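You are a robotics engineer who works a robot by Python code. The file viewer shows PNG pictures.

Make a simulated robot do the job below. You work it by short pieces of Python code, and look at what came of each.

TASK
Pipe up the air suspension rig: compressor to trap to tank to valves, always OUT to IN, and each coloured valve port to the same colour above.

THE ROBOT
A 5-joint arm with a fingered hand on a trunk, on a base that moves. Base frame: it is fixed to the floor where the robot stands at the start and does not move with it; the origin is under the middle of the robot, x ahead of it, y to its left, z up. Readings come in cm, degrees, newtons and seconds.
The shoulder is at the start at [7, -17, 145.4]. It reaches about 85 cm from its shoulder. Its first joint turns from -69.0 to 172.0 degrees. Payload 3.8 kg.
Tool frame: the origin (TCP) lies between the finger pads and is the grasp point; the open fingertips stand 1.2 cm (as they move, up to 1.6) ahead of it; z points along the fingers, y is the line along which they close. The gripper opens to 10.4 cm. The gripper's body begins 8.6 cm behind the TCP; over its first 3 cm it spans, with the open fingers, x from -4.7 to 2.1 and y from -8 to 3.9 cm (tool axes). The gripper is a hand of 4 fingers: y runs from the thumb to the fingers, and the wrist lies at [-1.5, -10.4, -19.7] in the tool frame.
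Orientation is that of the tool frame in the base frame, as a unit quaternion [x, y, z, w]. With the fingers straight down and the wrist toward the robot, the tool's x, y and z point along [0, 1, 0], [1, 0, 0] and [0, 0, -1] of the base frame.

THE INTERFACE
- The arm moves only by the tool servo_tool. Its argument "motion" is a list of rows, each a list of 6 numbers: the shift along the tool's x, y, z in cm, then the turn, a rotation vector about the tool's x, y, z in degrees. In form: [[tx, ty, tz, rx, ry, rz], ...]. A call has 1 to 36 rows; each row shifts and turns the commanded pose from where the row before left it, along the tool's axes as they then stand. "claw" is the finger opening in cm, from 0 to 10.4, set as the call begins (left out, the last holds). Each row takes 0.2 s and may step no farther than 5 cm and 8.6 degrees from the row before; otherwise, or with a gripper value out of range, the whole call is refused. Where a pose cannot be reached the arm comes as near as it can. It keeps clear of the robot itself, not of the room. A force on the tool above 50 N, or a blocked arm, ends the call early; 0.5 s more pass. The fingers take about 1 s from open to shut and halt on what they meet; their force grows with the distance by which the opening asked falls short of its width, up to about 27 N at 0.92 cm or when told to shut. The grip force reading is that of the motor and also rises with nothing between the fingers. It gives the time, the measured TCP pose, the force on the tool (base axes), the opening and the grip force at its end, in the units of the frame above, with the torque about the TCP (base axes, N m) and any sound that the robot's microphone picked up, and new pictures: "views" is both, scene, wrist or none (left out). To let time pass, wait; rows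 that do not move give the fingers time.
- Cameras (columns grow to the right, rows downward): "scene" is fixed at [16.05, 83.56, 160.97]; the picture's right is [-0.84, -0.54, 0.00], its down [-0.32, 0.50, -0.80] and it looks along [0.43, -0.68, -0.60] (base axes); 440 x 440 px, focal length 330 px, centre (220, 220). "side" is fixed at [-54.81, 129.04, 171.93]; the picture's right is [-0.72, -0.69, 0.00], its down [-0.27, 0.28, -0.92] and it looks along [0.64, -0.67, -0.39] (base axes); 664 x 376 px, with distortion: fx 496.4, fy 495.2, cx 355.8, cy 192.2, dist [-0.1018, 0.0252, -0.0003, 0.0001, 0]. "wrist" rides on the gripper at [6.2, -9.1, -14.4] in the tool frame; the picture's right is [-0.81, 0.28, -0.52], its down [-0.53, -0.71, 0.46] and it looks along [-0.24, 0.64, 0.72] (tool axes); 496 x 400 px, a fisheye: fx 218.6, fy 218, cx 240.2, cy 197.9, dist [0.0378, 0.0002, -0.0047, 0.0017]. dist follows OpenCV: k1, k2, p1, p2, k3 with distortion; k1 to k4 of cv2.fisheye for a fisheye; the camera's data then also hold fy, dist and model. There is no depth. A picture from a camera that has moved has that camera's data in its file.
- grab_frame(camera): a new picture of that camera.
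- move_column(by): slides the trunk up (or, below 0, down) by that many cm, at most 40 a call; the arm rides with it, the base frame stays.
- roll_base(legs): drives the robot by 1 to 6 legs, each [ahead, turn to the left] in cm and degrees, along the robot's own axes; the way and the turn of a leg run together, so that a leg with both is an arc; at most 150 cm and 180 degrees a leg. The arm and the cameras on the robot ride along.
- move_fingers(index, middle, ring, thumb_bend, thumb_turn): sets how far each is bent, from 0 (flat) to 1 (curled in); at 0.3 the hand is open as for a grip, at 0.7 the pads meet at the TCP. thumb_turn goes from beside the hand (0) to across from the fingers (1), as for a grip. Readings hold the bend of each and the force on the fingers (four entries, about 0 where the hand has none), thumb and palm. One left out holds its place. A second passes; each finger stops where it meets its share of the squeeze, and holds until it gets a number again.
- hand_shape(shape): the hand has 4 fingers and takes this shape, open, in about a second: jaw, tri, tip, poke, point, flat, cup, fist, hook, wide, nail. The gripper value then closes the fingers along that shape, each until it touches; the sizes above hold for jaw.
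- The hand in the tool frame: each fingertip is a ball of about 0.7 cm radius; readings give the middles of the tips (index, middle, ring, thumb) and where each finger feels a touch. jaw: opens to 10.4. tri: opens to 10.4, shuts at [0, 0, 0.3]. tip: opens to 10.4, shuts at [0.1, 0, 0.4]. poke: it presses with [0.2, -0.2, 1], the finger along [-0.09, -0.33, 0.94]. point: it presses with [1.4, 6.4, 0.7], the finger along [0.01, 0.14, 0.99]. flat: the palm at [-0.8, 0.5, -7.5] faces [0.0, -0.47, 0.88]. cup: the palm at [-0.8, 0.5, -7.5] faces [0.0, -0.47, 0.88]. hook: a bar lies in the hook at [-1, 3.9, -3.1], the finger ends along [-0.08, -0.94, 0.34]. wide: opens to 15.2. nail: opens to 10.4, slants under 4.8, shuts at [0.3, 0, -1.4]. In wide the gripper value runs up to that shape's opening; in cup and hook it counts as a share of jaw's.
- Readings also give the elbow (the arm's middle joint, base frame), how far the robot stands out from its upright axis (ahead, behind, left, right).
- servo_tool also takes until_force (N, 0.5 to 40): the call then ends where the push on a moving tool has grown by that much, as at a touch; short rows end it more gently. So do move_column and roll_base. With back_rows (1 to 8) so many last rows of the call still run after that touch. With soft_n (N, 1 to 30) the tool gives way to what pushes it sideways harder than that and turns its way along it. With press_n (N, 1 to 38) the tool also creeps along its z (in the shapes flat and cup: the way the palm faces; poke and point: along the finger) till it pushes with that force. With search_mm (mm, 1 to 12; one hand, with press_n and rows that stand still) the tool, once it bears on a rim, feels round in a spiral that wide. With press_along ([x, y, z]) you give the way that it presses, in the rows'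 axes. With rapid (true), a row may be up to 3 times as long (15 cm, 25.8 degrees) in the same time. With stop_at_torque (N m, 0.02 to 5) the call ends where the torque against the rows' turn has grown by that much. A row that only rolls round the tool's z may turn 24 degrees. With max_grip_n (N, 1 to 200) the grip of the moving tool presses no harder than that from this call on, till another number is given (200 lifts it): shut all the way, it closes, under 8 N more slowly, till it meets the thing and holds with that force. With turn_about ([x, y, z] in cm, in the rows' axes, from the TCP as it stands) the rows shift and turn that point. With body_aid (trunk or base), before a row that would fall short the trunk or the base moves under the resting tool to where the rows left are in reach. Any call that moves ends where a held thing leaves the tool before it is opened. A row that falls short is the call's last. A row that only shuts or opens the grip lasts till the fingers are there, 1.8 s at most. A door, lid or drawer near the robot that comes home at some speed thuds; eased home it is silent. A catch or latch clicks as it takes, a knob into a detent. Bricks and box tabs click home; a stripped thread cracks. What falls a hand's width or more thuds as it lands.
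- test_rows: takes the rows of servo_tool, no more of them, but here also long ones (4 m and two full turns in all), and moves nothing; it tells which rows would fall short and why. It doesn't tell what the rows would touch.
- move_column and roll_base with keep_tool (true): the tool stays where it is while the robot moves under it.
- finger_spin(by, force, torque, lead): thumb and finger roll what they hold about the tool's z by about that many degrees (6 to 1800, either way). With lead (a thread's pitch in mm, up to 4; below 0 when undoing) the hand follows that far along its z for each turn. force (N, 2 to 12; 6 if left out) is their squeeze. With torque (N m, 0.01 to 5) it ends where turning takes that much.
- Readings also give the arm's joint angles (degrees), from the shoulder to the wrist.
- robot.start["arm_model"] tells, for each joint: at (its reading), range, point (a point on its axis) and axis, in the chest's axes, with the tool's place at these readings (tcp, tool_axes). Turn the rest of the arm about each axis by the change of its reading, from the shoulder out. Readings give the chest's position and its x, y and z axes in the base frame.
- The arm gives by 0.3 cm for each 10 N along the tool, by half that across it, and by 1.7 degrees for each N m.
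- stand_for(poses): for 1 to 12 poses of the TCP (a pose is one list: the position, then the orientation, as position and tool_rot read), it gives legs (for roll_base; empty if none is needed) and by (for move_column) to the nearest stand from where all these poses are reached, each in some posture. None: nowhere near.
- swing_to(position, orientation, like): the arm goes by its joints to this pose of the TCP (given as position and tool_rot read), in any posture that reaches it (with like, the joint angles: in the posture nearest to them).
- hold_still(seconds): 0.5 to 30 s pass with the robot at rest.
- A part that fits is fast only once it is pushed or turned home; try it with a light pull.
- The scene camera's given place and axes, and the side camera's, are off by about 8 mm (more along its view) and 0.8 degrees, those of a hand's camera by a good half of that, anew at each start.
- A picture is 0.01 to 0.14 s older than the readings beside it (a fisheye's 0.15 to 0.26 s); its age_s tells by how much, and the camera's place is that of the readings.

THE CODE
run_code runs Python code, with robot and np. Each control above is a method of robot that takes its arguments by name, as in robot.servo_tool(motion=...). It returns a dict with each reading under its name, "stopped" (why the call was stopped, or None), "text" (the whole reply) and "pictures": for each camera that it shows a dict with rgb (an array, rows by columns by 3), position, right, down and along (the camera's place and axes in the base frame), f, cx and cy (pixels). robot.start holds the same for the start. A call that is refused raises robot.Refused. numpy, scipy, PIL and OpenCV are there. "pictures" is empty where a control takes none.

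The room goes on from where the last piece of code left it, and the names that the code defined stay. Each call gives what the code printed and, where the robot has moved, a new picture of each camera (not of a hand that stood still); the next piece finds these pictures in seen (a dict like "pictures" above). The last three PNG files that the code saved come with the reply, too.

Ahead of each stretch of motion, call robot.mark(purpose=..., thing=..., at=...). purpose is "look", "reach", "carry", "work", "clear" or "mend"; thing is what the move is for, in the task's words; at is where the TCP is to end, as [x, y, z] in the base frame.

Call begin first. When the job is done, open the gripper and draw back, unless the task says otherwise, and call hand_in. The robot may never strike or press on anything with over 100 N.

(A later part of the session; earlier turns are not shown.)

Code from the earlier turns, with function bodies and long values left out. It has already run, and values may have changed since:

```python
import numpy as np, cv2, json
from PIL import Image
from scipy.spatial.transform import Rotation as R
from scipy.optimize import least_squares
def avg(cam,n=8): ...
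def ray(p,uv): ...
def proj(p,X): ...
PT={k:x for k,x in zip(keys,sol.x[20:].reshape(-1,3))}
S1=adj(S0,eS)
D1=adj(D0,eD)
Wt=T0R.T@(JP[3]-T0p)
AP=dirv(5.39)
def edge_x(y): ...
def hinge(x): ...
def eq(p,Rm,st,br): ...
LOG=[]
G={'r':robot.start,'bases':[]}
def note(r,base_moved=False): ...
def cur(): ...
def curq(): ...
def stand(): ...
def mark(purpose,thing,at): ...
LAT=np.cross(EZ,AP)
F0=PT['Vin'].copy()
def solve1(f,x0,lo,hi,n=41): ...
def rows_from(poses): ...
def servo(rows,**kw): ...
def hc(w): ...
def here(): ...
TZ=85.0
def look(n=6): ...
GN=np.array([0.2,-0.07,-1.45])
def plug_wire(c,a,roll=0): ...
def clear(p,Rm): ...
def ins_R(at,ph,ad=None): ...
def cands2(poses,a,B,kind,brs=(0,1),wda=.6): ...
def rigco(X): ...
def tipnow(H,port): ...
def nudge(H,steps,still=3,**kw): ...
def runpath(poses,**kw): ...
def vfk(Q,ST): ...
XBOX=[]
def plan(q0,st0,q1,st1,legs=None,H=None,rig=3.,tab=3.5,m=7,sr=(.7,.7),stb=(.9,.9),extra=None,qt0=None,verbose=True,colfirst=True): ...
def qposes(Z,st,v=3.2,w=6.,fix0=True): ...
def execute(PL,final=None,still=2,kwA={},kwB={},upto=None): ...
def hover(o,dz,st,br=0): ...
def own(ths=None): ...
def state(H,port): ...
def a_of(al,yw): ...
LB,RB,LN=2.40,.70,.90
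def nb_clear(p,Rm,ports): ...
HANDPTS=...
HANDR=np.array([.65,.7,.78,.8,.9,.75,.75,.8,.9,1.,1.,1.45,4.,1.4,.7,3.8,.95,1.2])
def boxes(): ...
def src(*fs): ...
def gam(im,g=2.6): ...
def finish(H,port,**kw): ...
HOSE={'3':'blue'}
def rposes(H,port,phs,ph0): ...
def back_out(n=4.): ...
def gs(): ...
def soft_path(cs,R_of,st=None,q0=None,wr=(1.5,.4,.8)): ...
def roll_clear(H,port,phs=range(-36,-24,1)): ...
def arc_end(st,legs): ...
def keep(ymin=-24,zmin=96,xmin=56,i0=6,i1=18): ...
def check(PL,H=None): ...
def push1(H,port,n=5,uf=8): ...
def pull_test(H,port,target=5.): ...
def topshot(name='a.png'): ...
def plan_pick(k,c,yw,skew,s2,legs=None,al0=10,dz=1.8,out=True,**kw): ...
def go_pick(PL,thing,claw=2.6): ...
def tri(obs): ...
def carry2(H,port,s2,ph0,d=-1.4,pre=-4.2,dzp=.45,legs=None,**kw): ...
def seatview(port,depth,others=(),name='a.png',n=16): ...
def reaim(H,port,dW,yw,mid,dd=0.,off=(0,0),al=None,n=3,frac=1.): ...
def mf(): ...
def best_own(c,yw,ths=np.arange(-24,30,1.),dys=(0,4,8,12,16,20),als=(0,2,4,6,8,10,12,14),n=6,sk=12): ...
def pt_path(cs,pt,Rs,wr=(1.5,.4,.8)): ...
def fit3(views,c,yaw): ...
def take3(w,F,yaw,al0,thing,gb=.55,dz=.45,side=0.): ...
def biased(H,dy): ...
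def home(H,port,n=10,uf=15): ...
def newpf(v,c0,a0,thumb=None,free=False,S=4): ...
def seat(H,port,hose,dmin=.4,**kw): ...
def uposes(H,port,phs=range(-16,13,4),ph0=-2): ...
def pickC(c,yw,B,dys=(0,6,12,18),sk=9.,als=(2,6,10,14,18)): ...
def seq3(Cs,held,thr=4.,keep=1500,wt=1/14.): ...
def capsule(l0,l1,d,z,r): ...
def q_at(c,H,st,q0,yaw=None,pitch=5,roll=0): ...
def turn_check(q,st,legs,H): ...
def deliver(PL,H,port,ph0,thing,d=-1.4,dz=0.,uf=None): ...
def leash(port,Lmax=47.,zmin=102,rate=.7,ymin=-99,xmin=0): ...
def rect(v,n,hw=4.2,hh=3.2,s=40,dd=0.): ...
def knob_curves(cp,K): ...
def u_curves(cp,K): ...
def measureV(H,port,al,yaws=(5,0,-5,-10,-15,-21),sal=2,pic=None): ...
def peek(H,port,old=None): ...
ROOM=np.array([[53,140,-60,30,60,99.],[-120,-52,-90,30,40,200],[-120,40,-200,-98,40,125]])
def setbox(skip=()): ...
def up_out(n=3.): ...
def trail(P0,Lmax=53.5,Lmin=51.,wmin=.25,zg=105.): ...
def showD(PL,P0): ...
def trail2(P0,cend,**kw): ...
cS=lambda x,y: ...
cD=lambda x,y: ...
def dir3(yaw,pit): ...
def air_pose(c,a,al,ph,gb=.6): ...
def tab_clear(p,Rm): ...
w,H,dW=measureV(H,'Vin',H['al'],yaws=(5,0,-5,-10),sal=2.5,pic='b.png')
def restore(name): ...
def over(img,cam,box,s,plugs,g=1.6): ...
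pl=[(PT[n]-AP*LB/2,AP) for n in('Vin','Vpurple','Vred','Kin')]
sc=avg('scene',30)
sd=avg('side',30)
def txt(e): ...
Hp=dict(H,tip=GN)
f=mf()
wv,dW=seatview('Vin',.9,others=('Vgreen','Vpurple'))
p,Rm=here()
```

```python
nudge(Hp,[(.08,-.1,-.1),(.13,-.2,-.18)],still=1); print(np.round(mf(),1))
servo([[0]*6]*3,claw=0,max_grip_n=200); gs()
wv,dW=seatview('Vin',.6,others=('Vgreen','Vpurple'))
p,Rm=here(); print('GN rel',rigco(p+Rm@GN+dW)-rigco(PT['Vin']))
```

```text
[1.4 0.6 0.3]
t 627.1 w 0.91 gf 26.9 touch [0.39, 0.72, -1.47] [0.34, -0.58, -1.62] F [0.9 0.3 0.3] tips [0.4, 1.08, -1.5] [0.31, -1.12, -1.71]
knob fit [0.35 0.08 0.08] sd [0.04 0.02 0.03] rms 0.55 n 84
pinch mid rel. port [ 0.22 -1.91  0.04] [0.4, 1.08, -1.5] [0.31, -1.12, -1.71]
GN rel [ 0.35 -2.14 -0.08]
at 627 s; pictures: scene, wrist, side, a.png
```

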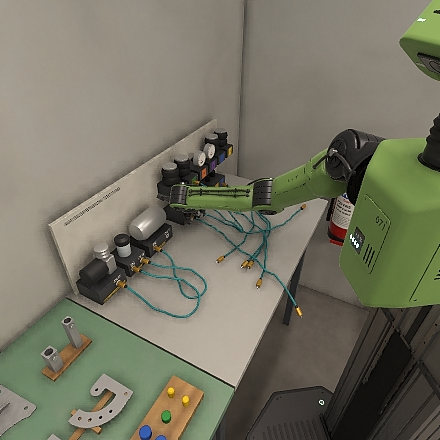

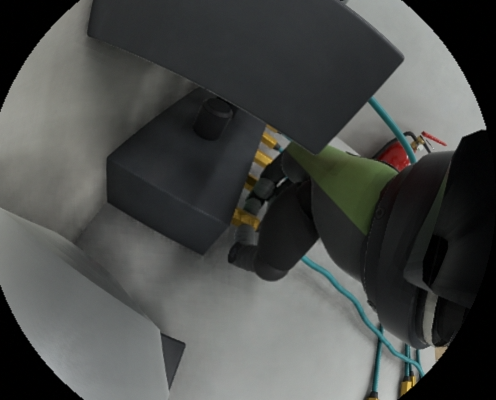

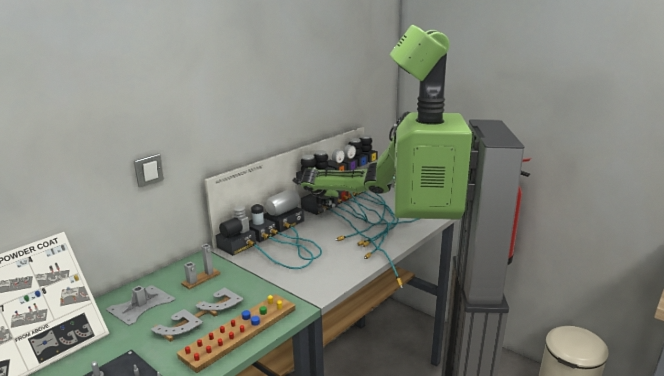

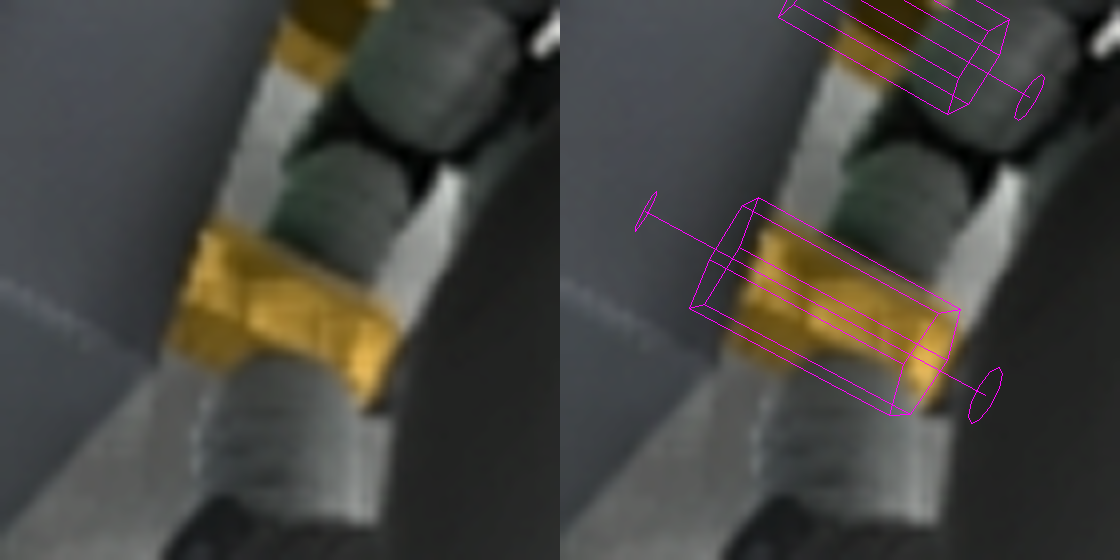

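```python
p,Rm=here(); at=Rm.T@AP; H2=dict(H,a=at,tip=np.array([.36,.07,-1.5])+at*2.51); G['dW']=dW
mark('work','push the plug home into Vin',cur()[0]+.7*AP)
nudge(H2,[(0,.125*i,0) for i in range(1,10)],still=2,until_force=15); state(H2,'Vin')
```

```text
t 629.8 stopped in row 11: the force on the tool changed by as much as was asked; the commanded pose now lies on the row's line, as far along as the tool got | tip [ 0.26  0.96 -0.16] F lat/in/up [ 1.8 -9.5  2.5] gf 27.2 w 0.84 ['heard: snap'] [0.34, 0.66, -1.54] [0.19, -0.62, -1.6]
at 630 s; pictures: scene, wrist, side
```

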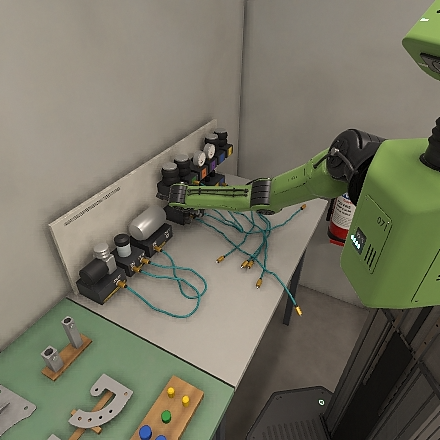

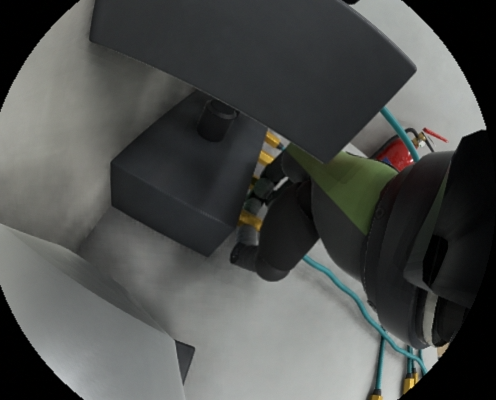

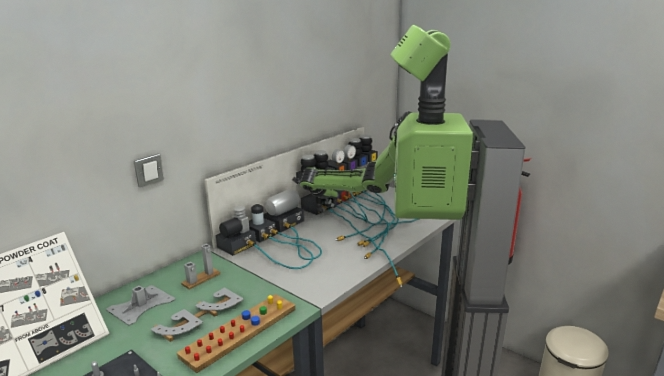

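```python
ok=finish(H2,'Vin',claw=2.2,back=1.5,up=.3); print(ok)
if ok: HOSE[9]='Vin'
print(HOSE)
sc=avg('scene',24); sd=avg('side',24)
bS=(275,285,315,330); bD=(380,255,420,300)
a_=cv2.resize(gam(sc['rgb'][bS[1]:bS[3],bS[0]:bS[2]],1.3),None,fx=14,fy=14,interpolation=cv2.INTER_CUBIC); b_=cv2.resize(gam(sd['rgb'][bD[1]:bD[3],bD[0]:bD[2]],1.3),None,fx=14,fy=14,interpolation=cv2.INTER_CUBIC)
Image.fromarray(np.hstack([a_,b_]).astype(np.uint8)).save('a.png')
```

```text
t 631.3 None | tip [ 0.29  0.49 -0.  ] F lat/in/up [2.5 5.4 0.2] gf 27.1 w 0.83 [] [0.37, 0.72, -1.46] [0.69, -0.62, -1.6]
t 634.1 stop None p [78.83  4.17 86.18] F [0.6, 0.3, 0.9] T [0.0, -0.02, 0.03] w 2.21 gf 0.0 q [ 12.5  43.5  63.7 -92.9 111.7] st [  9.79  28.    40.9  133.37] fkerr [ 0.18 -0.18 -0.04] [ 0.08  0.11 -0.16]
   > joints allow a turn about the tool's z of: [30.0, 0.0]
True
{'3': 'blue', '4': 'yellow', '6': 'orange', '7': 'Vred', '5': 'Vpurple', '8': 'Vgreen', '8L': 'Ugreen', 9: 'Vin'}
at 634 s; pictures: scene, wrist, side, a.png
```

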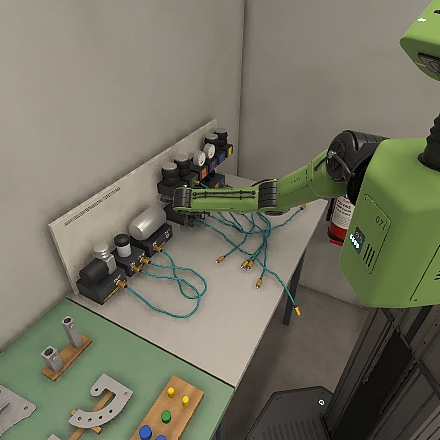

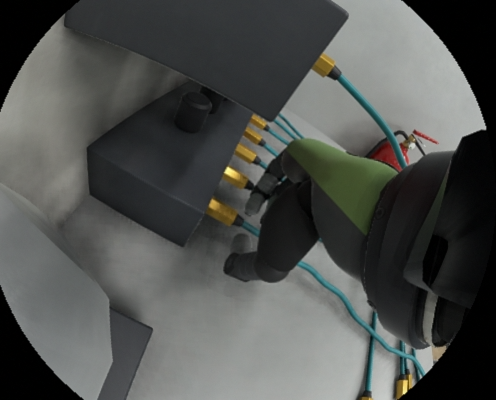

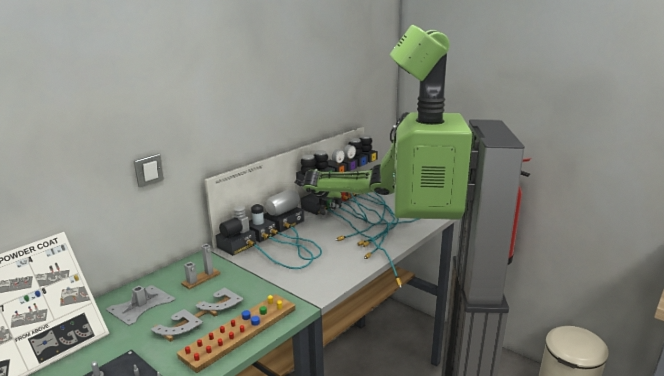

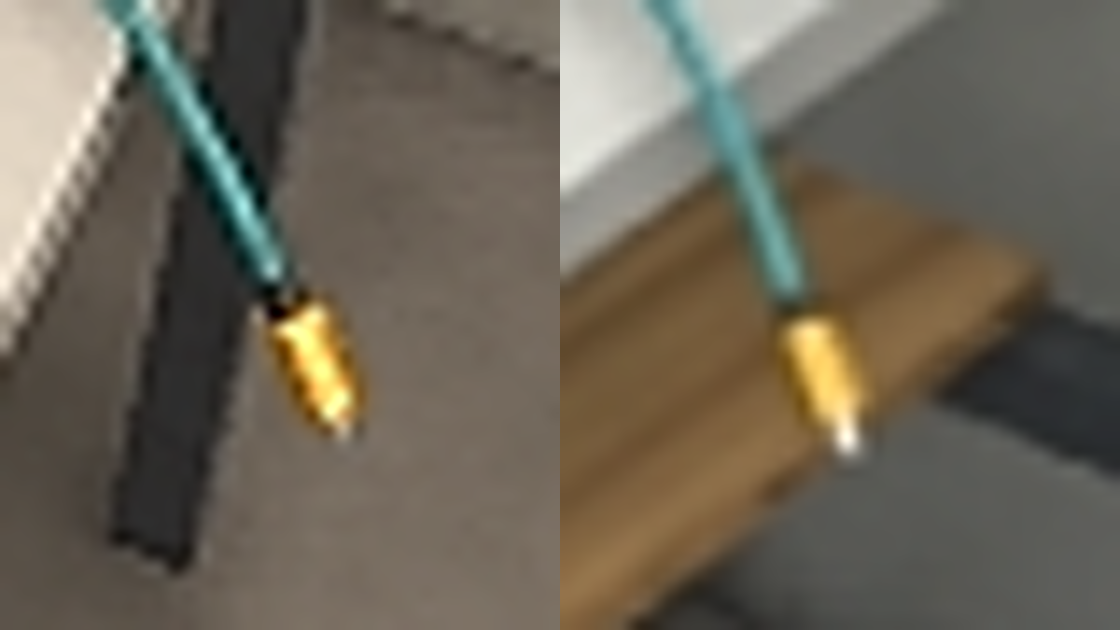

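```python
cS=lambda x,y:(bS[0]+(x+.5)/14-.5,bS[1]+(y+.5)/14-.5); cD=lambda x,y:(bD[0]+(x-560+.5)/14-.5,bD[1]+(y+.5)/14-.5)
P={}
for nm,a_,b_ in (('plug',(317,366),(824,372)),('tip',(345,440),(851,453)),('boot',(277,287),(791,297)),('edge',(128,22),(715,90))):
    P[nm]=tri([(S1,cS(*a_)),(D1,cD(*b_))]); print(nm,P[nm].round(2),(proj(S1,P[nm])-cS(*a_)).round(2),(proj(D1,P[nm])-cD(*b_)).round(2))
for u,v in(('tip','boot'),('plug','edge')):
    d=P[u]-P[v]; print(np.linalg.norm(d),np.degrees(np.arctan2(d[1],d[0])),np.degrees(np.arcsin(d[2]/np.linalg.norm(d))))
# direction from the image lines
def plane(cam,u1,u2): return np.cross(ray(cam,u1)[1],ray(cam,u2)[1])
d=np.cross(plane(S1,cS(277,287),cS(345,440)),plane(D1,cD(791,297),cD(851,453))); d/=np.linalg.norm(d); d*=-np.sign(d[2]); print(d,np.degrees(np.arctan2(d[1],d[0])),np.degrees(np.arcsin(d[2])))
topshot('b.png')
```

```text
plug [31.76 17.8  80.54] [ 0.25 -0.2 ] [-0.23  0.17]
tip [30.83 17.82 78.7 ] [ 0.24 -0.19] [-0.22  0.16]
boot [33.04 17.52 81.96] [ 0.17 -0.13] [-0.15  0.11]
edge [38.24 14.25 84.1 ] [ 0.22 -0.18] [-0.2   0.16]
3.9519634559519314 172.1652492406651 -55.618155516370784
8.198983999687588 151.2859881191765 -25.704450261904068
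[-0.5   0.01 -0.86] 179.37305787308557 -59.720608206226736
[(60.39, 16.44, 4.1), (51.78, 13.6, 8.7), (48.9, -27.87, 3.2), (44.78, 18.82, 3.8), (34.78, -21.19, 9.2)]
at 634 s; pictures: b.png
```

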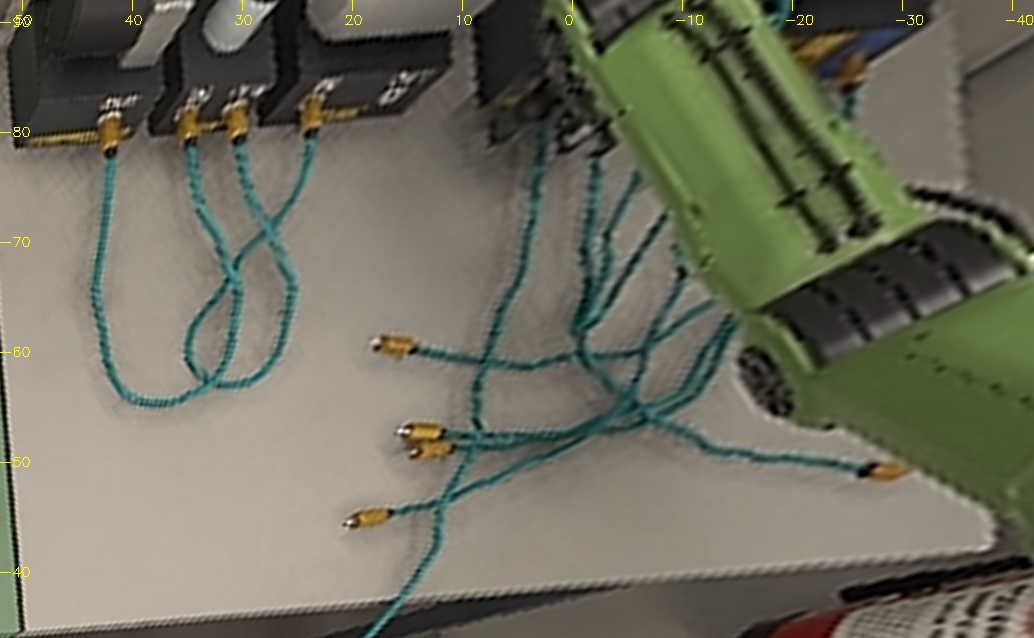

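```python
nS=plane(S1,cS(277,287),cS(345,440)); nD=plane(D1,cD(791,297),cD(851,453)); nS/=np.linalg.norm(nS); nD/=np.linalg.norm(nD)
for yw in(145,150,155,160,165,170,180):
    o=[]
    for n_ in(nS,nD):
        ps=np.arange(-80,-10,.5); o.append(ps[np.argmin([abs(dir3(yw,p_)@n_) for p_ in ps])])
    print(yw,o)
cH=P['plug'].copy(); aH=dir3(157,-45)
rowsC=[]
for ph in range(-90,31,5):
    for al_ in(3,8,13):
        p,Rm=air_pose(cH,aH,al_,ph); tc=tab_clear(p[None],Rm[None]).min()
        C=cands2([(p,Rm,al_,ph,0)],aH,own(np.arange(20,110,1.)),'pick',brs=(0,)); C=C[np.argsort(C[:,7])]
        if len(C): print(ph,al_,'tab %.1f'%tc,'wrist',(p+Rm@Wt).round(),len(C),np.round(C[0,[2,3,7,8,9,10,11,12]],1))
```

```text
145 [np.float64(-26.0), np.float64(-10.5)]
150 [np.float64(-34.5), np.float64(-23.0)]
155 [np.float64(-41.5), np.float64(-33.5)]
160 [np.float64(-47.0), np.float64(-41.5)]
165 [np.float64(-51.5), np.float64(-48.0)]
170 [np.float64(-55.0), np.float64(-53.0)]
180 [np.float64(-60.0), np.float64(-60.0)]
-65 3 tab 3.8 wrist [27. -3. 82.] 4 [ 67.  131.6   2.  -54.   11.6  52.3  99.1 -37.2]
-65 8 tab 3.8 wrist [28. -3. 83.] 2 [ 71.  132.7   2.1 -53.1  10.9  47.5 100.2 -34.8]
-65 13 tab 3.8 wrist [29. -3. 84.] 2 [ 74.  132.5   2.2 -55.5  11.   49.3  98.2 -32.2]
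-60 3 tab 4.0 wrist [26. -2. 83.] 4 [ 65.  134.4   1.3 -50.4  10.7  47.8  96.4 -36.7]
-60 8 tab 4.0 wrist [27. -3. 84.] 2 [ 68.  134.7   1.3 -52.   10.9  48.2  94.8 -34. ]
-60 13 tab 4.0 wrist [28. -3. 85.] 2 [ 71.  134.6   1.5 -54.   11.   49.6  93.  -31.1]
-55 3 tab 4.2 wrist [24. -2. 84.] 3 [ 62.  136.    1.  -50.   10.6  50.   90.2 -36.4]
-55 8 tab 4.2 wrist [26. -2. 85.] 4 [ 65.  136.4   1.1 -51.3  10.8  50.1  88.8 -33.4]
-55 13 tab 4.2 wrist [27. -2. 86.] 2 [ 69.  137.6   1.3 -50.   10.2  44.8  90.3 -30.3]
-50 3 tab 4.5 wrist [23. -1. 85.] 4 [ 59.  137.5   1.  -49.9  10.5  53.   83.6 -36.4]
-50 8 tab 4.4 wrist [25. -1. 86.] 3 [ 63.  139.2   1.1 -47.7   9.9  45.9  85.7 -33.2]
-50 13 tab 4.4 wrist [26. -1. 87.] 3 [ 66.  139.3   1.1 -49.5  10.2  47.1  83.8 -29.7]
-45 3 tab 4.7 wrist [22. -0. 87.] 5 [ 57.  140.2   0.9 -46.5   9.5  49.1  80.4 -36.7]
-45 8 tab 4.7 wrist [24. -0. 88.] 4 [ 60.  140.7   0.9 -47.5   9.8  49.   78.9 -33.1]
-45 13 tab 4.4 wrist [25. -1. 89.] 3 [ 63.  140.8   1.  -49.2  10.2  50.1  77.  -29.4]
-40 3 tab 4.9 wrist [21.  1. 88.] 5 [ 54.  141.5   0.9 -46.5   9.2  52.5  73.5 -37.2]
-40 8 tab 4.6 wrist [23.  1. 89.] 4 [ 57.  142.1   0.9 -47.3   9.6  52.2  72.  -33.3]
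-40 13 tab 4.3 wrist [24.  0. 90.] 5 [ 60.  142.2   0.9 -49.   10.1  53.4  70.  -29.3]
-35 3 tab 4.9 wrist [21.  2. 89.] 4 [ 51.  142.8   1.  -46.4   8.7  55.8  66.5 -38. ]
-35 8 tab 4.6 wrist [22.  2. 90.] 5 [ 54.  143.4   0.9 -47.1   9.2  55.4  65.  -33.8]
-35 13 tab 4.2 wrist [23.  1. 91.] 4 [ 58.  145.    0.9 -45.    9.1  48.9  66.9 -29.5]
-30 3 tab 4.8 wrist [20.  3. 90.] 6 [ 48.  144.    1.1 -45.8   8.1  58.4  59.8 -39.1]
-30 8 tab 4.5 wrist [21.  3. 91.] 4 [ 51.  144.7   1.  -46.6   8.7  58.2  58.1 -34.6]
-30 13 tab 4.2 wrist [23.  2. 92.] 5 [ 54.  144.7   0.9 -48.4   9.5  59.9  55.7 -29.9]
-25 3 tab 4.7 wrist [19.  5. 91.] 5 [ 45.  145.5   1.2 -44.6   7.3  59.9  53.7 -40.6]
-25 8 tab 4.4 wrist [21.  4. 92.] 4 [ 48.  146.1   1.1 -45.4   8.   59.9  51.7 -35.8]
-25 13 tab 4.1 wrist [22.  4. 93.] 5 [ 51.  146.    1.  -47.5   9.   62.4  48.9 -30.7]
-20 3 tab 4.6 wrist [19.  6. 92.] 3 [ 41.  144.5   1.3 -47.7   7.   70.4  43.  -42.3]
-20 8 tab 4.3 wrist [20.  6. 93.] 4 [ 44.  145.3   1.2 -48.1   7.9  69.8  41.1 -37.2]
-20 13 tab 4.0 wrist [21.  5. 94.] 3 [ 48.  147.4   1.  -45.9   8.2  63.4  42.7 -31.9]
-15 3 tab 4.4 wrist [18.  7. 93.] 3 [ 38.  146.8   1.6 -44.1   5.6  67.6  39.  -44.7]
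-15 8 tab 4.1 wrist [20.  7. 94.] 3 [ 41.  147.4   1.3 -45.    6.6  68.1  36.4 -39.3]
-15 13 tab 3.7 wrist [21.  7. 95.] 4 [ 44.  146.8   1.1 -47.7   8.   72.1  32.5 -33.4]
-10 3 tab 4.1 wrist [18.  9. 94.] 3 [ 34.  146.5   1.8 -44.9   4.5  73.8  30.4 -47.5]
-10 8 tab 3.8 wrist [19.  9. 95.] 3 [ 37.  147.2   1.5 -45.4   5.7  74.   27.7 -41.7]
-10 13 tab 3.4 wrist [21.  8. 96.] 3 [ 40.  146.3   1.3 -48.5   7.3  79.   23.1 -35.5]
-5 3 tab 3.8 wrist [18. 11. 95.] 1 [ 29.  140.6   2.7 -53.    3.7  95.8  13.6 -50.8]
-5 8 tab 3.5 wrist [19. 10. 96.] 2 [ 32.  143.1   2.1 -51.    5.1  91.1  13.1 -44.8]
-5 13 tab 3.1 wrist [21. 10. 97.] 2 [ 36.  146.5   1.5 -47.6   6.   82.6  15.3 -38.3]
0 13 tab 2.9 wrist [21. 11. 97.] 2 [ 31.  143.6   2.  -50.3   4.8  94.8   2.9 -41.9]
at 634 s; pictures: none, as the robot has not moved
```

```python
def vclear(p,Rm,H=None):
    Pn,Rn=(HANDPTS,HANDR) if H is None else (np.vstack([HANDPTS,H['tip'],H['tip']-2*H['a']]),np.r_[HANDR,.25,.7])
    X=p[:,None]+np.einsum('nij,kj->nki',Rm,Pn); Q=np.stack([(X-F0)@LAT,(X-F0)@AP,X[...,2]],-1); Bx=np.vstack([boxes()]+XBOX); lo,hi=Bx[:,0::2],Bx[:,1::2]
    dd=np.maximum(lo-Q[:,:,None],Q[:,:,None]-hi); D=np.linalg.norm(hinge(dd),axis=3)+np.minimum(dd.max(3),0)
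    dx=edge_x(X[...,1])-X[...,0]; dz=X[...,2]-TZ
    return D.min(2)-Rn,np.hypot(hinge(dx),hinge(dz))+np.minimum(np.maximum(dx,dz),0)-Rn
setbox()
Ht=dict(a=a_of(7,0),al=7,yaw=0); Ht['tip']=GN+2.7*Ht['a']
roll_clear(Ht,'Kout',range(-12,13,3))
print([(ph,round(nb_clear(PT['Kout']+1.25*AP-ins_R(Ht['a'],ph)@Ht['tip'],ins_R(Ht['a'],ph),['Kin']),1)) for ph in range(-12,13,3)])
for ph in(-6,-3,0,3,6):
    C=cands2(rposes(Ht,'Kout',(ph,),ph),AP,own(np.arange(30,60,1.)),'ins',brs=(0,)); print(ph,[(int(r_[2]),round(r_[3]),round(r_[7],1)) for r_ in C if r_[7]<20])
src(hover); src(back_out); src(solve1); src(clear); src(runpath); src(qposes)
```

```text
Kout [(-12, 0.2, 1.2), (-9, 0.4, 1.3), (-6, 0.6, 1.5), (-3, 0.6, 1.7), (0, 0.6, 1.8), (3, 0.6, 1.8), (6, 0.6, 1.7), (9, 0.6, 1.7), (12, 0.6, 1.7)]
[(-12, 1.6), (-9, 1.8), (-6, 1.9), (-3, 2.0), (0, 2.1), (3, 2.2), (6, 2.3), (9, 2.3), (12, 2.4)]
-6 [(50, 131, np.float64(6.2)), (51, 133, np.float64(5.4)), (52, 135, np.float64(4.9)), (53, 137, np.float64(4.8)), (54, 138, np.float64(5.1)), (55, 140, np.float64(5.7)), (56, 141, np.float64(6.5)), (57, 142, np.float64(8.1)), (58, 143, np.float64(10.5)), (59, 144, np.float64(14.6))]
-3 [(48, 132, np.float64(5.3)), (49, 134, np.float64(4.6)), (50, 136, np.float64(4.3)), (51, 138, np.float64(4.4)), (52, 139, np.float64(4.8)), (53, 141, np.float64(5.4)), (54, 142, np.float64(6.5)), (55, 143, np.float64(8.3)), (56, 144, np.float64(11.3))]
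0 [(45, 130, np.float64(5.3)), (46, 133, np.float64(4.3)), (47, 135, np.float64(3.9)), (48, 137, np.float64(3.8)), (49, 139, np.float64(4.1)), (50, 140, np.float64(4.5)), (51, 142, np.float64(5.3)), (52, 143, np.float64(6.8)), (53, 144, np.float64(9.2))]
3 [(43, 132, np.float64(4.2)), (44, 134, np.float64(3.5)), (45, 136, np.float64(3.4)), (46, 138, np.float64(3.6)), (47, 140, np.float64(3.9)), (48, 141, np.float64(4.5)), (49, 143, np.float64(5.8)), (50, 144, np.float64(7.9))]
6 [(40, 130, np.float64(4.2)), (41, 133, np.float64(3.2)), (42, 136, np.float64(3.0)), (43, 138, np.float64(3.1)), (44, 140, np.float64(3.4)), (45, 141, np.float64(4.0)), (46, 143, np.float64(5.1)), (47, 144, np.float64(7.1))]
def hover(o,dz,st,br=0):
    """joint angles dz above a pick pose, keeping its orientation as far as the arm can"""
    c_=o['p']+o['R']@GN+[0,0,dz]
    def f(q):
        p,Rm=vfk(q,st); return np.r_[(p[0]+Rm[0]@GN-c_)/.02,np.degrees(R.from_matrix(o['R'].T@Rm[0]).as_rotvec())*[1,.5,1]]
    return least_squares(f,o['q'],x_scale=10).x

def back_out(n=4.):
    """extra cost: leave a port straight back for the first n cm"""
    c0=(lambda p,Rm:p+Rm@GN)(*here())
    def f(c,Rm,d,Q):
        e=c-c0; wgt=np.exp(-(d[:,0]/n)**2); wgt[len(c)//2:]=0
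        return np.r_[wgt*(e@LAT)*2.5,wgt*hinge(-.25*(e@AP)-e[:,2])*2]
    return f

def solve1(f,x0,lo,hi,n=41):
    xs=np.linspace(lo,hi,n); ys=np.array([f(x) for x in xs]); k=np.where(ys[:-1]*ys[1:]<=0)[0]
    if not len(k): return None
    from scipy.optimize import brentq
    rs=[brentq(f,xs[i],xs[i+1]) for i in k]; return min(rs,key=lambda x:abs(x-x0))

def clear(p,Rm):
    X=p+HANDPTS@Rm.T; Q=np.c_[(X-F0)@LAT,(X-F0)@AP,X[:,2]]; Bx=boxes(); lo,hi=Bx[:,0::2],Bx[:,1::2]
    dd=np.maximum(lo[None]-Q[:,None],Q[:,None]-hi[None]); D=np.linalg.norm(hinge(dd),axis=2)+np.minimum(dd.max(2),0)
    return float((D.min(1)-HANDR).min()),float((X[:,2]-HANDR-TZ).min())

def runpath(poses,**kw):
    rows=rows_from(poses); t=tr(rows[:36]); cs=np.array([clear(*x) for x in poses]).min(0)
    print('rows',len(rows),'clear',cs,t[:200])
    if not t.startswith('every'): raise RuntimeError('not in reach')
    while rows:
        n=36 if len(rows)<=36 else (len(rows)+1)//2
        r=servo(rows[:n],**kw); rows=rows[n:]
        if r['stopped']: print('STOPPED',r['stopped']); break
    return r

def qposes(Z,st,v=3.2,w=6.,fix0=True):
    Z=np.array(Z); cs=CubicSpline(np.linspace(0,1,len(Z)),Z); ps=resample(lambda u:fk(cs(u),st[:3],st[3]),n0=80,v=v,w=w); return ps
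at 634 s; pictures: none, as the robot has not moved
```

```python
def air_sol(c,a,st,al,ph0=-15,gb=.65):
    f=lambda ph: eq(*air_pose(c,a,al,ph,gb),st,0)[0]
    ph=solve1(f,ph0,ph0-25,ph0+25); p,Rm=air_pose(c,a,al,ph,gb); return dict(p=p,R=Rm,ph=ph,q=eq(p,Rm,st,0)[1])
def air_hover(o,dz,st,dx=0.):
    c_=o['p']+o['R']@(GN+[dx,0,-dz])
    def f(q):
        p,Rm=vfk(q,st); return np.r_[(p[0]+Rm[0]@GN-c_)/.02,np.degrees(R.from_matrix(o['R'].T@Rm[0]).as_rotvec())*[.5,1,1]]
    return least_squares(f,o['q'],x_scale=10).x
aH=dir3(162,-47); st=stand()
for h in(140,142,144,146,148):
    s2=np.r_[st[:3],h]
    for al_ in(6,10):
        o=air_sol(cH,aH,s2,al_); print(h,al_,round(o['ph'],1),o['q'].round(1),air_hover(o,2.5,s2).round(1),eq(o['p'],o['R'],s2,0)[2].round())
```

```text
140 6 -15.5 [-56.7   9.5  88.9  29.8 -42.5] [-60.6   8.3  93.   29.5 -43.8] [ 10.  -2. 119.]
140 10 -12.7 [-57.7  10.1  92.9  22.8 -39.3] [-61.7   9.2  97.2  22.4 -40.4] [ 10.  -2. 120.]
142 6 -14.2 [-53.8   8.4  84.   30.9 -43.2] [-57.7   7.2  88.5  30.3 -44.4] [ 10.  -1. 120.]
142 10 -11.4 [-54.9   8.9  88.2  23.8 -40. ] [-58.8   7.9  92.9  23.1 -41.2] [ 10.  -1. 120.]
144 6 -13.2 [-50.7   7.4  78.6  32.6 -43.8] [-54.7   6.3  83.4  31.7 -45. ] [ 11.   1. 120.]
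144 10 -10.4 [-51.9   7.9  83.   25.3 -40.7] [-55.9   6.9  88.1  24.3 -41.8] [ 11.   0. 121.]
146 6 -12.3 [-47.4   6.7  72.6  34.7 -44.3] [-51.5   5.6  77.9  33.5 -45.5] [ 11.   2. 121.]
146 10 -9.5 [-48.7   7.1  77.4  27.2 -41.2] [-52.8   6.1  82.8  25.9 -42.3] [ 11.   1. 122.]
148 6 -11.6 [-43.8   6.   65.9  37.3 -44.8] [-48.1   5.   71.8  35.8 -45.9] [ 12.   3. 122.]
148 10 -8.8 [-45.4   6.4  71.1  29.6 -41.7] [-49.6   5.5  77.1  28.  -42.7] [ 12.   3. 122.]
at 634 s; pictures: none, as the robot has not moved
```

```python
s2=np.r_[st[:3],145.]; o=air_sol(cH,aH,s2,8); qh=air_hover(o,2.8,s2)
bo=back_out(3.)
def ex(c,Rm,d,Q):
    # keep above loose plugs, come in along the fingers
    e=c-(o['p']+o['R']@GN); z=o['R'][:,2]; wgt=np.exp(-(d[:,1]/5)**2); lat=e-np.outer(e@z,z)
    return np.r_[bo(c,Rm,d,Q),(wgt[:,None]*lat).ravel()*.8,hinge(7-Q[:,1])*.5]
PL=plan(curq(),st,qh,s2,None,None,rig=3.5,tab=6.,verbose=2,sr=(.5,.7),stb=(.6,.6),m=8,extra=ex,colfirst=False); check(PL)
for Z in(PL['A'],PL['B']):
    p,Rm=vfk(Z,st if Z is PL['A'] else s2); print(np.round(np.c_[p+Rm@GN,Z],1))
ps=qposes(np.vstack([PL['A'],PL['B'][1:],o['q']]),st,9.,18.); rows=rows_from(ps); print(len(rows)); print(robot.test_rows(motion=[[float(x) for x in r_] for r_ in rows[:36]])['text'])
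```

```text
cost 208 legs None qt [-32.  55. 119. -37.   5.]
[[ 78.4   4.5  88.8  -0.4   2.5 -76.9 -80.4   6.1  46.1  72.2 -89.7  95.8]
 [ 77.2   6.8  90.9   1.    4.6 -87.8 -67.6  -6.2  51.   88.7 -80.8  65.5]
 [ 74.7  12.9  91.9   3.6   5.9 -64.9 -56.6 -17.   54.4 103.2 -66.5  38.6]
 [ 69.1  20.5  91.7  10.4   5.9 -33.5 -51.1 -27.2  55.3 114.3 -47.5  15.6]
 [ 65.1  24.1 103.3  16.6  17.5 -16.4 -49.  -32.3  54.9 118.6 -36.9   4.8]
 [ 59.4  25.   99.8  18.8  13.8  -4.  -52.5 -38.3  48.7 117.4 -24.3  -1.5]
 [ 48.   24.7  95.5  20.4   8.9  17.1 -53.7 -49.6  34.7 113.3  -0.2 -12.7]
 [ 38.   22.   92.8  27.4   5.9  20.6 -51.4 -58.3  19.6 105.9  19.5 -22.8]
 [ 31.6  18.7  87.2  29.6   5.8   7.5 -51.  -58.3   8.7  92.4  28.3 -35.4]]
column moves (by, rig, table) [(np.float64(11.6), np.float64(14.9), np.float64(5.9)), (np.float64(0.0), np.float64(16.6), np.float64(17.5))]
[[ 78.7   4.6  87.7  12.5  43.5  63.7 -92.9 111.7]
 [ 78.4   4.5  88.8   6.1  46.1  72.2 -89.7  95.8]
 [ 77.9   5.1  89.9  -0.3  48.8  80.6 -85.8  80.4]
 [ 77.2   6.8  90.9  -6.2  51.   88.7 -80.8  65.5]
 [ 76.3   9.4  91.7 -11.7  53.   96.3 -74.4  51.5]
 [ 74.7  12.9  91.9 -17.   54.4 103.2 -66.5  38.6]
 [ 72.3  16.7  91.9 -22.2  55.1 109.2 -57.4  26.8]
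 [ 69.1  20.5  91.7 -27.2  55.3 114.3 -47.5  15.6]
 [ 65.1  24.1  91.7 -32.3  54.9 118.6 -36.9   4.8]]
[[ 65.1  24.1 103.3 -32.3  54.9 118.6 -36.9   4.8]
 [ 59.4  25.   99.8 -38.3  48.7 117.4 -24.3  -1.5]
 [ 53.6  25.2  97.2 -44.1  42.  115.7 -12.   -7.3]
 [ 48.   24.7  95.5 -49.6  34.7 113.3  -0.2 -12.7]
 [ 42.7  23.6  94.2 -54.6  27.1 110.1  10.5 -17.8]
 [ 38.   22.   92.8 -58.3  19.6 105.9  19.5 -22.8]
 [ 34.   20.2  90.6 -60.   13.1 100.   25.6 -28.2]
 [ 31.6  18.7  87.2 -58.3   8.7  92.4  28.3 -35.4]
 [ 30.4  17.7  83.2 -54.3   6.1  83.8  28.7 -43.8]]
17
would fall short: row 12, 13, 14 (row 12: the arm can't take that pose from this posture; short by 6.4 cm and 7.0 degrees; another posture of the arm reaches the last pose; with body_aid the robot looks for a place from which the rows are in reach)
fingertips at the last pose, as now bent (base frame): [[32.7, 19.6, 69.3], [31.0, 17.1, 72.3], [31.7, 16.5, 73.9], [32.0, 15.9, 68.9]]
at 634 s; pictures: scene, wrist, side
```

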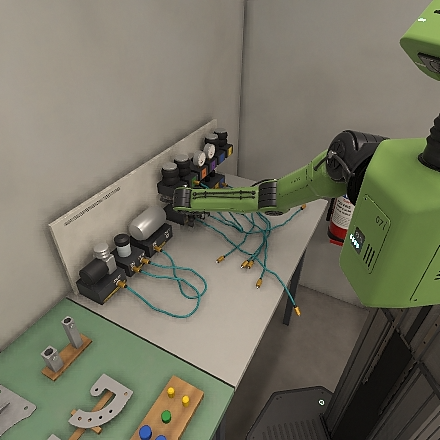

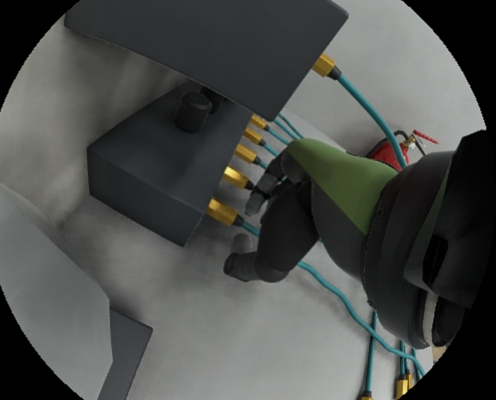

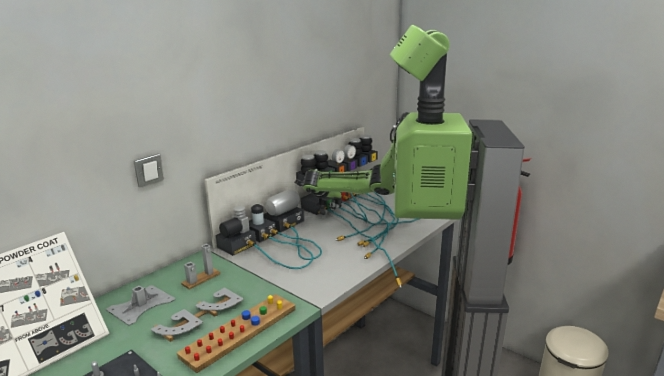

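```python
def rigonly(p,Rm,H=None):
    sv=list(XBOX); XBOX[:]=[ROOM]; cr,ct=vclear(p,Rm,H); XBOX[:]=sv; return cr
def rig2(rig=4.,sr=(.7,.7),H=None,e1=9.):
    e0=rigonly(*[x[None] for x in here()],H).min()
    return lambda c,Rm,d,Q:(hinge(np.minimum(rig,np.minimum(e0+sr[0]*d[:,0],e1+sr[1]*d[:,1]))[:,None]-rigonly(c-Rm@GN,Rm,H))*4).ravel()
r2=rig2(5.)
s2=np.r_[st[:3],146.5]; o=air_sol(cH,aH,s2,8); qh=air_hover(o,2.8,s2)
def ex(c,Rm,d,Q):
    e=c-(o['p']+o['R']@GN); z=o['R'][:,2]; wgt=np.exp(-(d[:,1]/5)**2); lat=e-np.outer(e@z,z)
    return np.r_[bo(c,Rm,d,Q),r2(c,Rm,d,Q),(wgt[:,None]*lat).ravel()*.8,hinge(7-Q[:,1])*.5,hinge(-53-Q[:,0])*.8]
PL=plan(curq(),st,qh,s2,None,None,rig=3.5,tab=5.5,verbose=2,sr=(.5,.7),stb=(.6,.5),m=8,extra=ex,colfirst=False); check(PL)
def tq(Z,v=4.5,w=8.):
    ps=qposes(np.vstack([curq(),Z]),stand(),v,w); rows=rows_from(ps); print(len(rows),robot.test_rows(motion=[[float(x) for x in r_] for r_ in rows[:36]])['text'])
p,Rm=vfk(PL['A'],st); print(rigonly(p,Rm).min(1).round(1))
tq(np.vstack([PL['A'][2::2],PL['B'][1:],o['q']]),5,8.5)
```

```text
cost 215 legs None qt [-29.  46. 125. -55.  49.]
[[ 77.5   5.5  89.4   0.3   3.2 -51.7 -80.3   6.7  45.1  74.4 -95.9 107.6]
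 [ 74.5  10.1  91.6   3.6   5.3 -54.2 -79.6  -4.   47.2  94.6 -95.9  96.6]
 [ 70.6  16.6  91.8   7.2   5.5 -48.  -80.1 -14.   47.7 110.  -84.2  78.9]
 [ 65.   23.5  91.7  12.2   5.4 -22.3 -78.8 -23.9  47.2 120.9 -65.8  58.7]
 [ 61.4  26.6 104.8  19.1  18.5  -2.9 -76.9 -28.8  46.3 124.9 -55.   48.6]
 [ 56.7  27.6 101.2  21.8  14.7  19.1 -77.2 -34.8  40.5 122.2 -40.4  39.4]
 [ 47.1  27.5  96.1  23.3   9.3  44.7 -70.4 -45.6  27.8 115.  -11.6  21. ]
 [ 38.1  24.8  92.5  25.6   5.4  36.8 -62.6 -53.7  14.8 104.6  13.3   0.7]
 [ 31.8  20.2  86.8  28.4   5.2   9.8 -56.2 -54.7   6.7  89.   27.4 -27.1]]
column moves (by, rig, table) [(np.float64(13.1), np.float64(16.1), np.float64(5.3)), (np.float64(0.0), np.float64(19.1), np.float64(18.5))]
[ 0.7  2.7  4.1  4.9  5.5  7.2  9.2 12.2 16.1]
27 every row is in reach
fingertips at the last pose, as now bent (base frame): [[32.8, 19.7, 67.8], [31.1, 17.2, 70.9], [31.7, 16.6, 72.5], [32.0, 16.0, 67.5]]
at 634 s; pictures: scene, wrist, side
```

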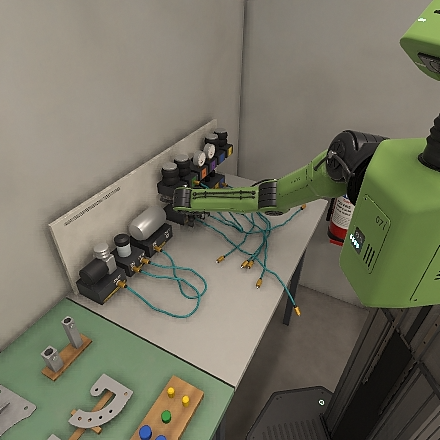

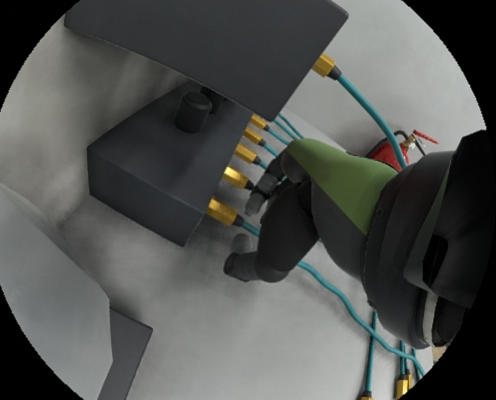

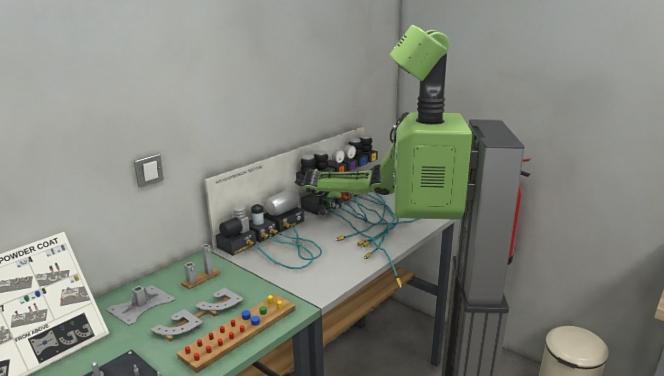

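```python
thing='left end of the ninth hose'; dest='the tank OUT port'
mark('reach',thing,o['p'])
execute(PL,lambda stn:air_hover(air_sol(cH,aH,stn,8),2.8,stn),kwA={},kwB=dict(claw=2.8))
w=look(12); cam=hc(w); sc=avg('scene',16); sd=avg('side',16)
pl=[(cH,aH)]
Image.fromarray(over(w,cam,(185,170,285,270),6,pl,1.3)).save('a.png')
Image.fromarray(np.vstack([over(sc,S1,(280,290,320,325),14,pl),over(sd,D1,(380,262,420,297),14,pl)])).save('b.png')
```

```text
rows 21 clear [0.72 1.58] every row is in reach
rows 19 clear [19.1 -3. ] every row is in reach
t 644.9 stop None p [31.72 17.71 82.1 ] F [-0.3, 0.5, 0.7] T [-0.01, -0.02, 0.0] w 2.71 gf 0.2 q [-51.8   5.7  79.5  30.2 -43.9] st [  9.79  28.    40.89 146.5 ] fkerr [ 0.14  0.02 -0.06] [-0.07 -0.02  0.11]
   > mean force: [-0.07, -0.34, 0.23]
   > joints allow a turn about the tool's z of: [0.0, 0.0]
ff [0.1, 0.1, 0.1, 0.1, 0.0, 0.0] tips [[0.23, 2.17, -1.33], [-0.94, -0.39, -4.64], [-2.52, -0.79, -5.49], [0.18, -2.19, -1.48]] bend [0.71, 0.93, 0.95, 0.5, 1.0]
at 645 s; pictures: scene, wrist, side, a.png, b.png
```

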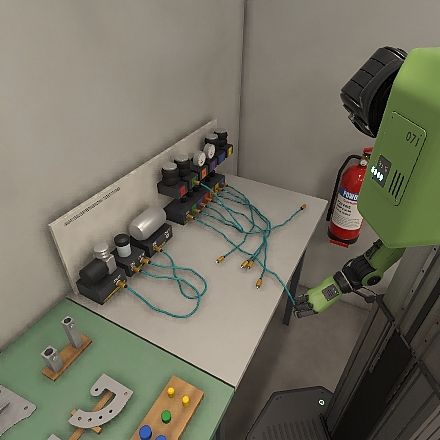

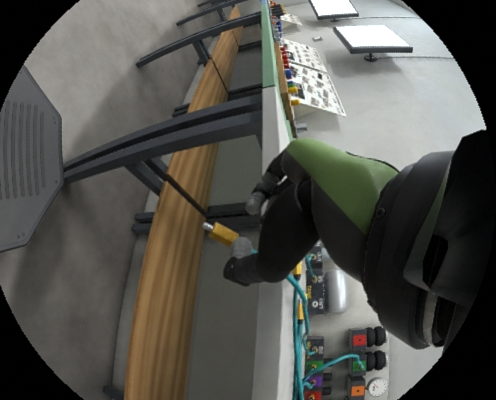

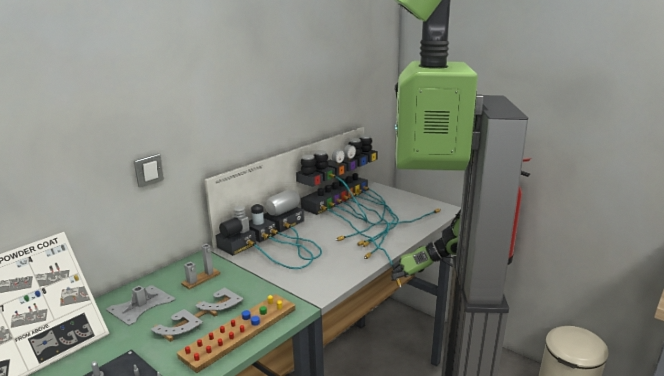

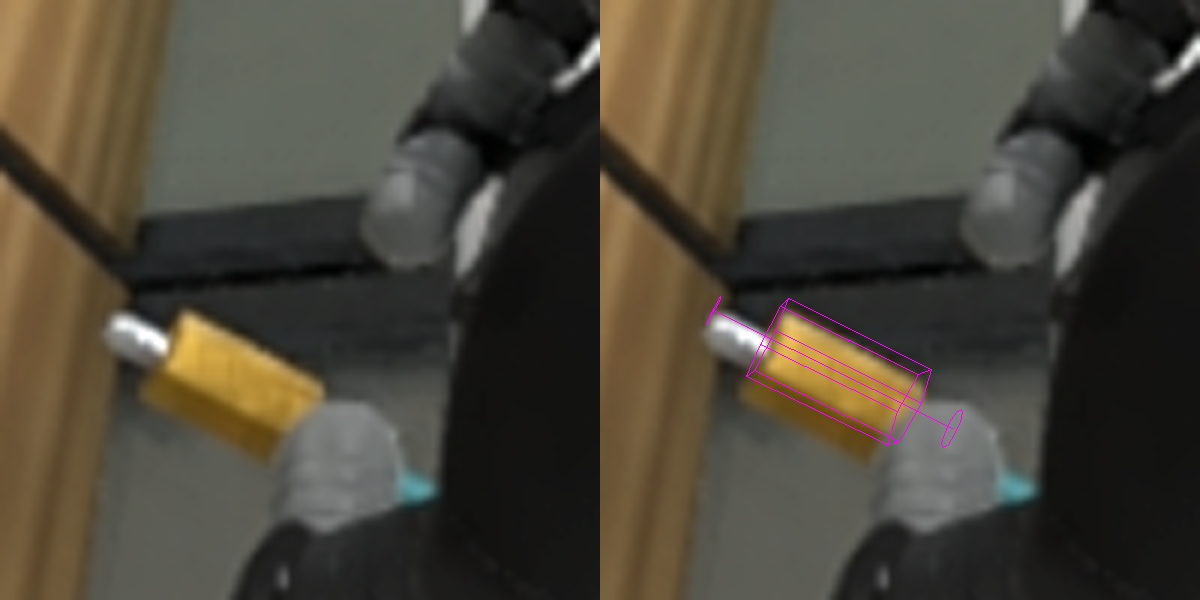

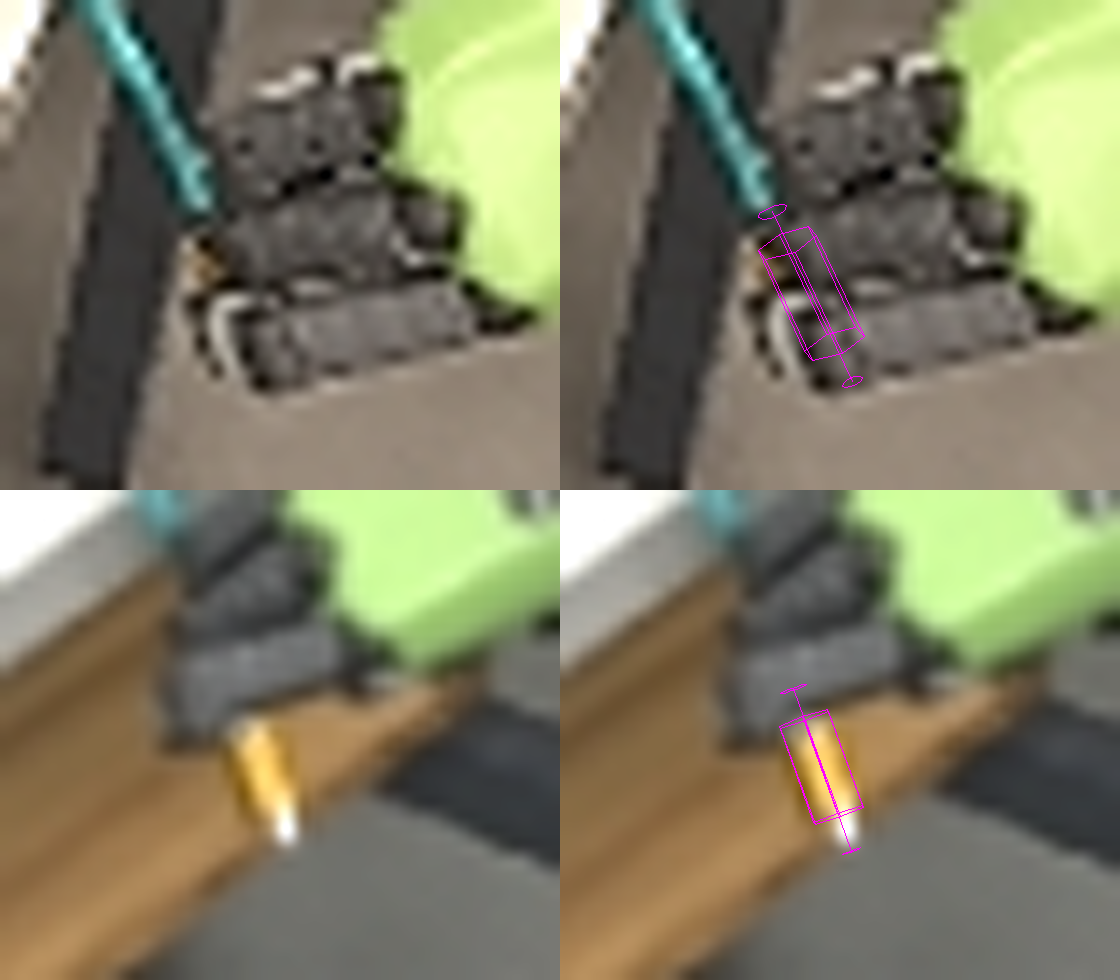

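```python
cW=lambda x,y:(185+(x+.5)/6-.5,170+(y+.5)/6-.5)
def tri_w(obs,wts):
    A=np.zeros((3,3)); b=np.zeros(3)
    for (cam_,uv),k in zip(obs,wts):
        P0,d=ray(cam_,uv); M=k*(np.eye(3)-np.outer(d,d)); A+=M; b+=M@P0
    return np.linalg.solve(A,b)
obs=[(cam,cW(232.5,390)),(S1,cS(317,366)),(D1,cD(824,372))]
c3=tri_w(obs,(25,2,1)); print(c3,[ (proj(a_,c3)-b_).round(1) for a_,b_ in obs])
nW=plane(cam,cW(161.5,352.5),cW(303,428)); nW/=np.linalg.norm(nW)
u_,s_,vt=np.linalg.svd(np.array([2*nW,nS,nD])); a3=vt[-1]*-np.sign(vt[-1][2]); print(np.degrees(np.arctan2(a3[1],a3[0])),np.degrees(np.arcsin(a3[2])),s_)
Image.fromarray(over(w,cam,(190,205,250,260),10,[(c3,a3)],1.3)).save('a.png')
print('in tool',w['tR'].T@(c3-w['tp']),w['tR'].T@a3)
```

```text
[31.91 17.6  80.4 ] [array([-0.1, -0.1]), array([-0. , -0.6]), array([-0.2,  0.1])]
160.53867873879582 -45.291797121787226 [2.07 1.31 0.03]
in tool [ 0.87 -0.25  1.48] [0.99 0.02 0.12]
at 645 s; pictures: a.png
```

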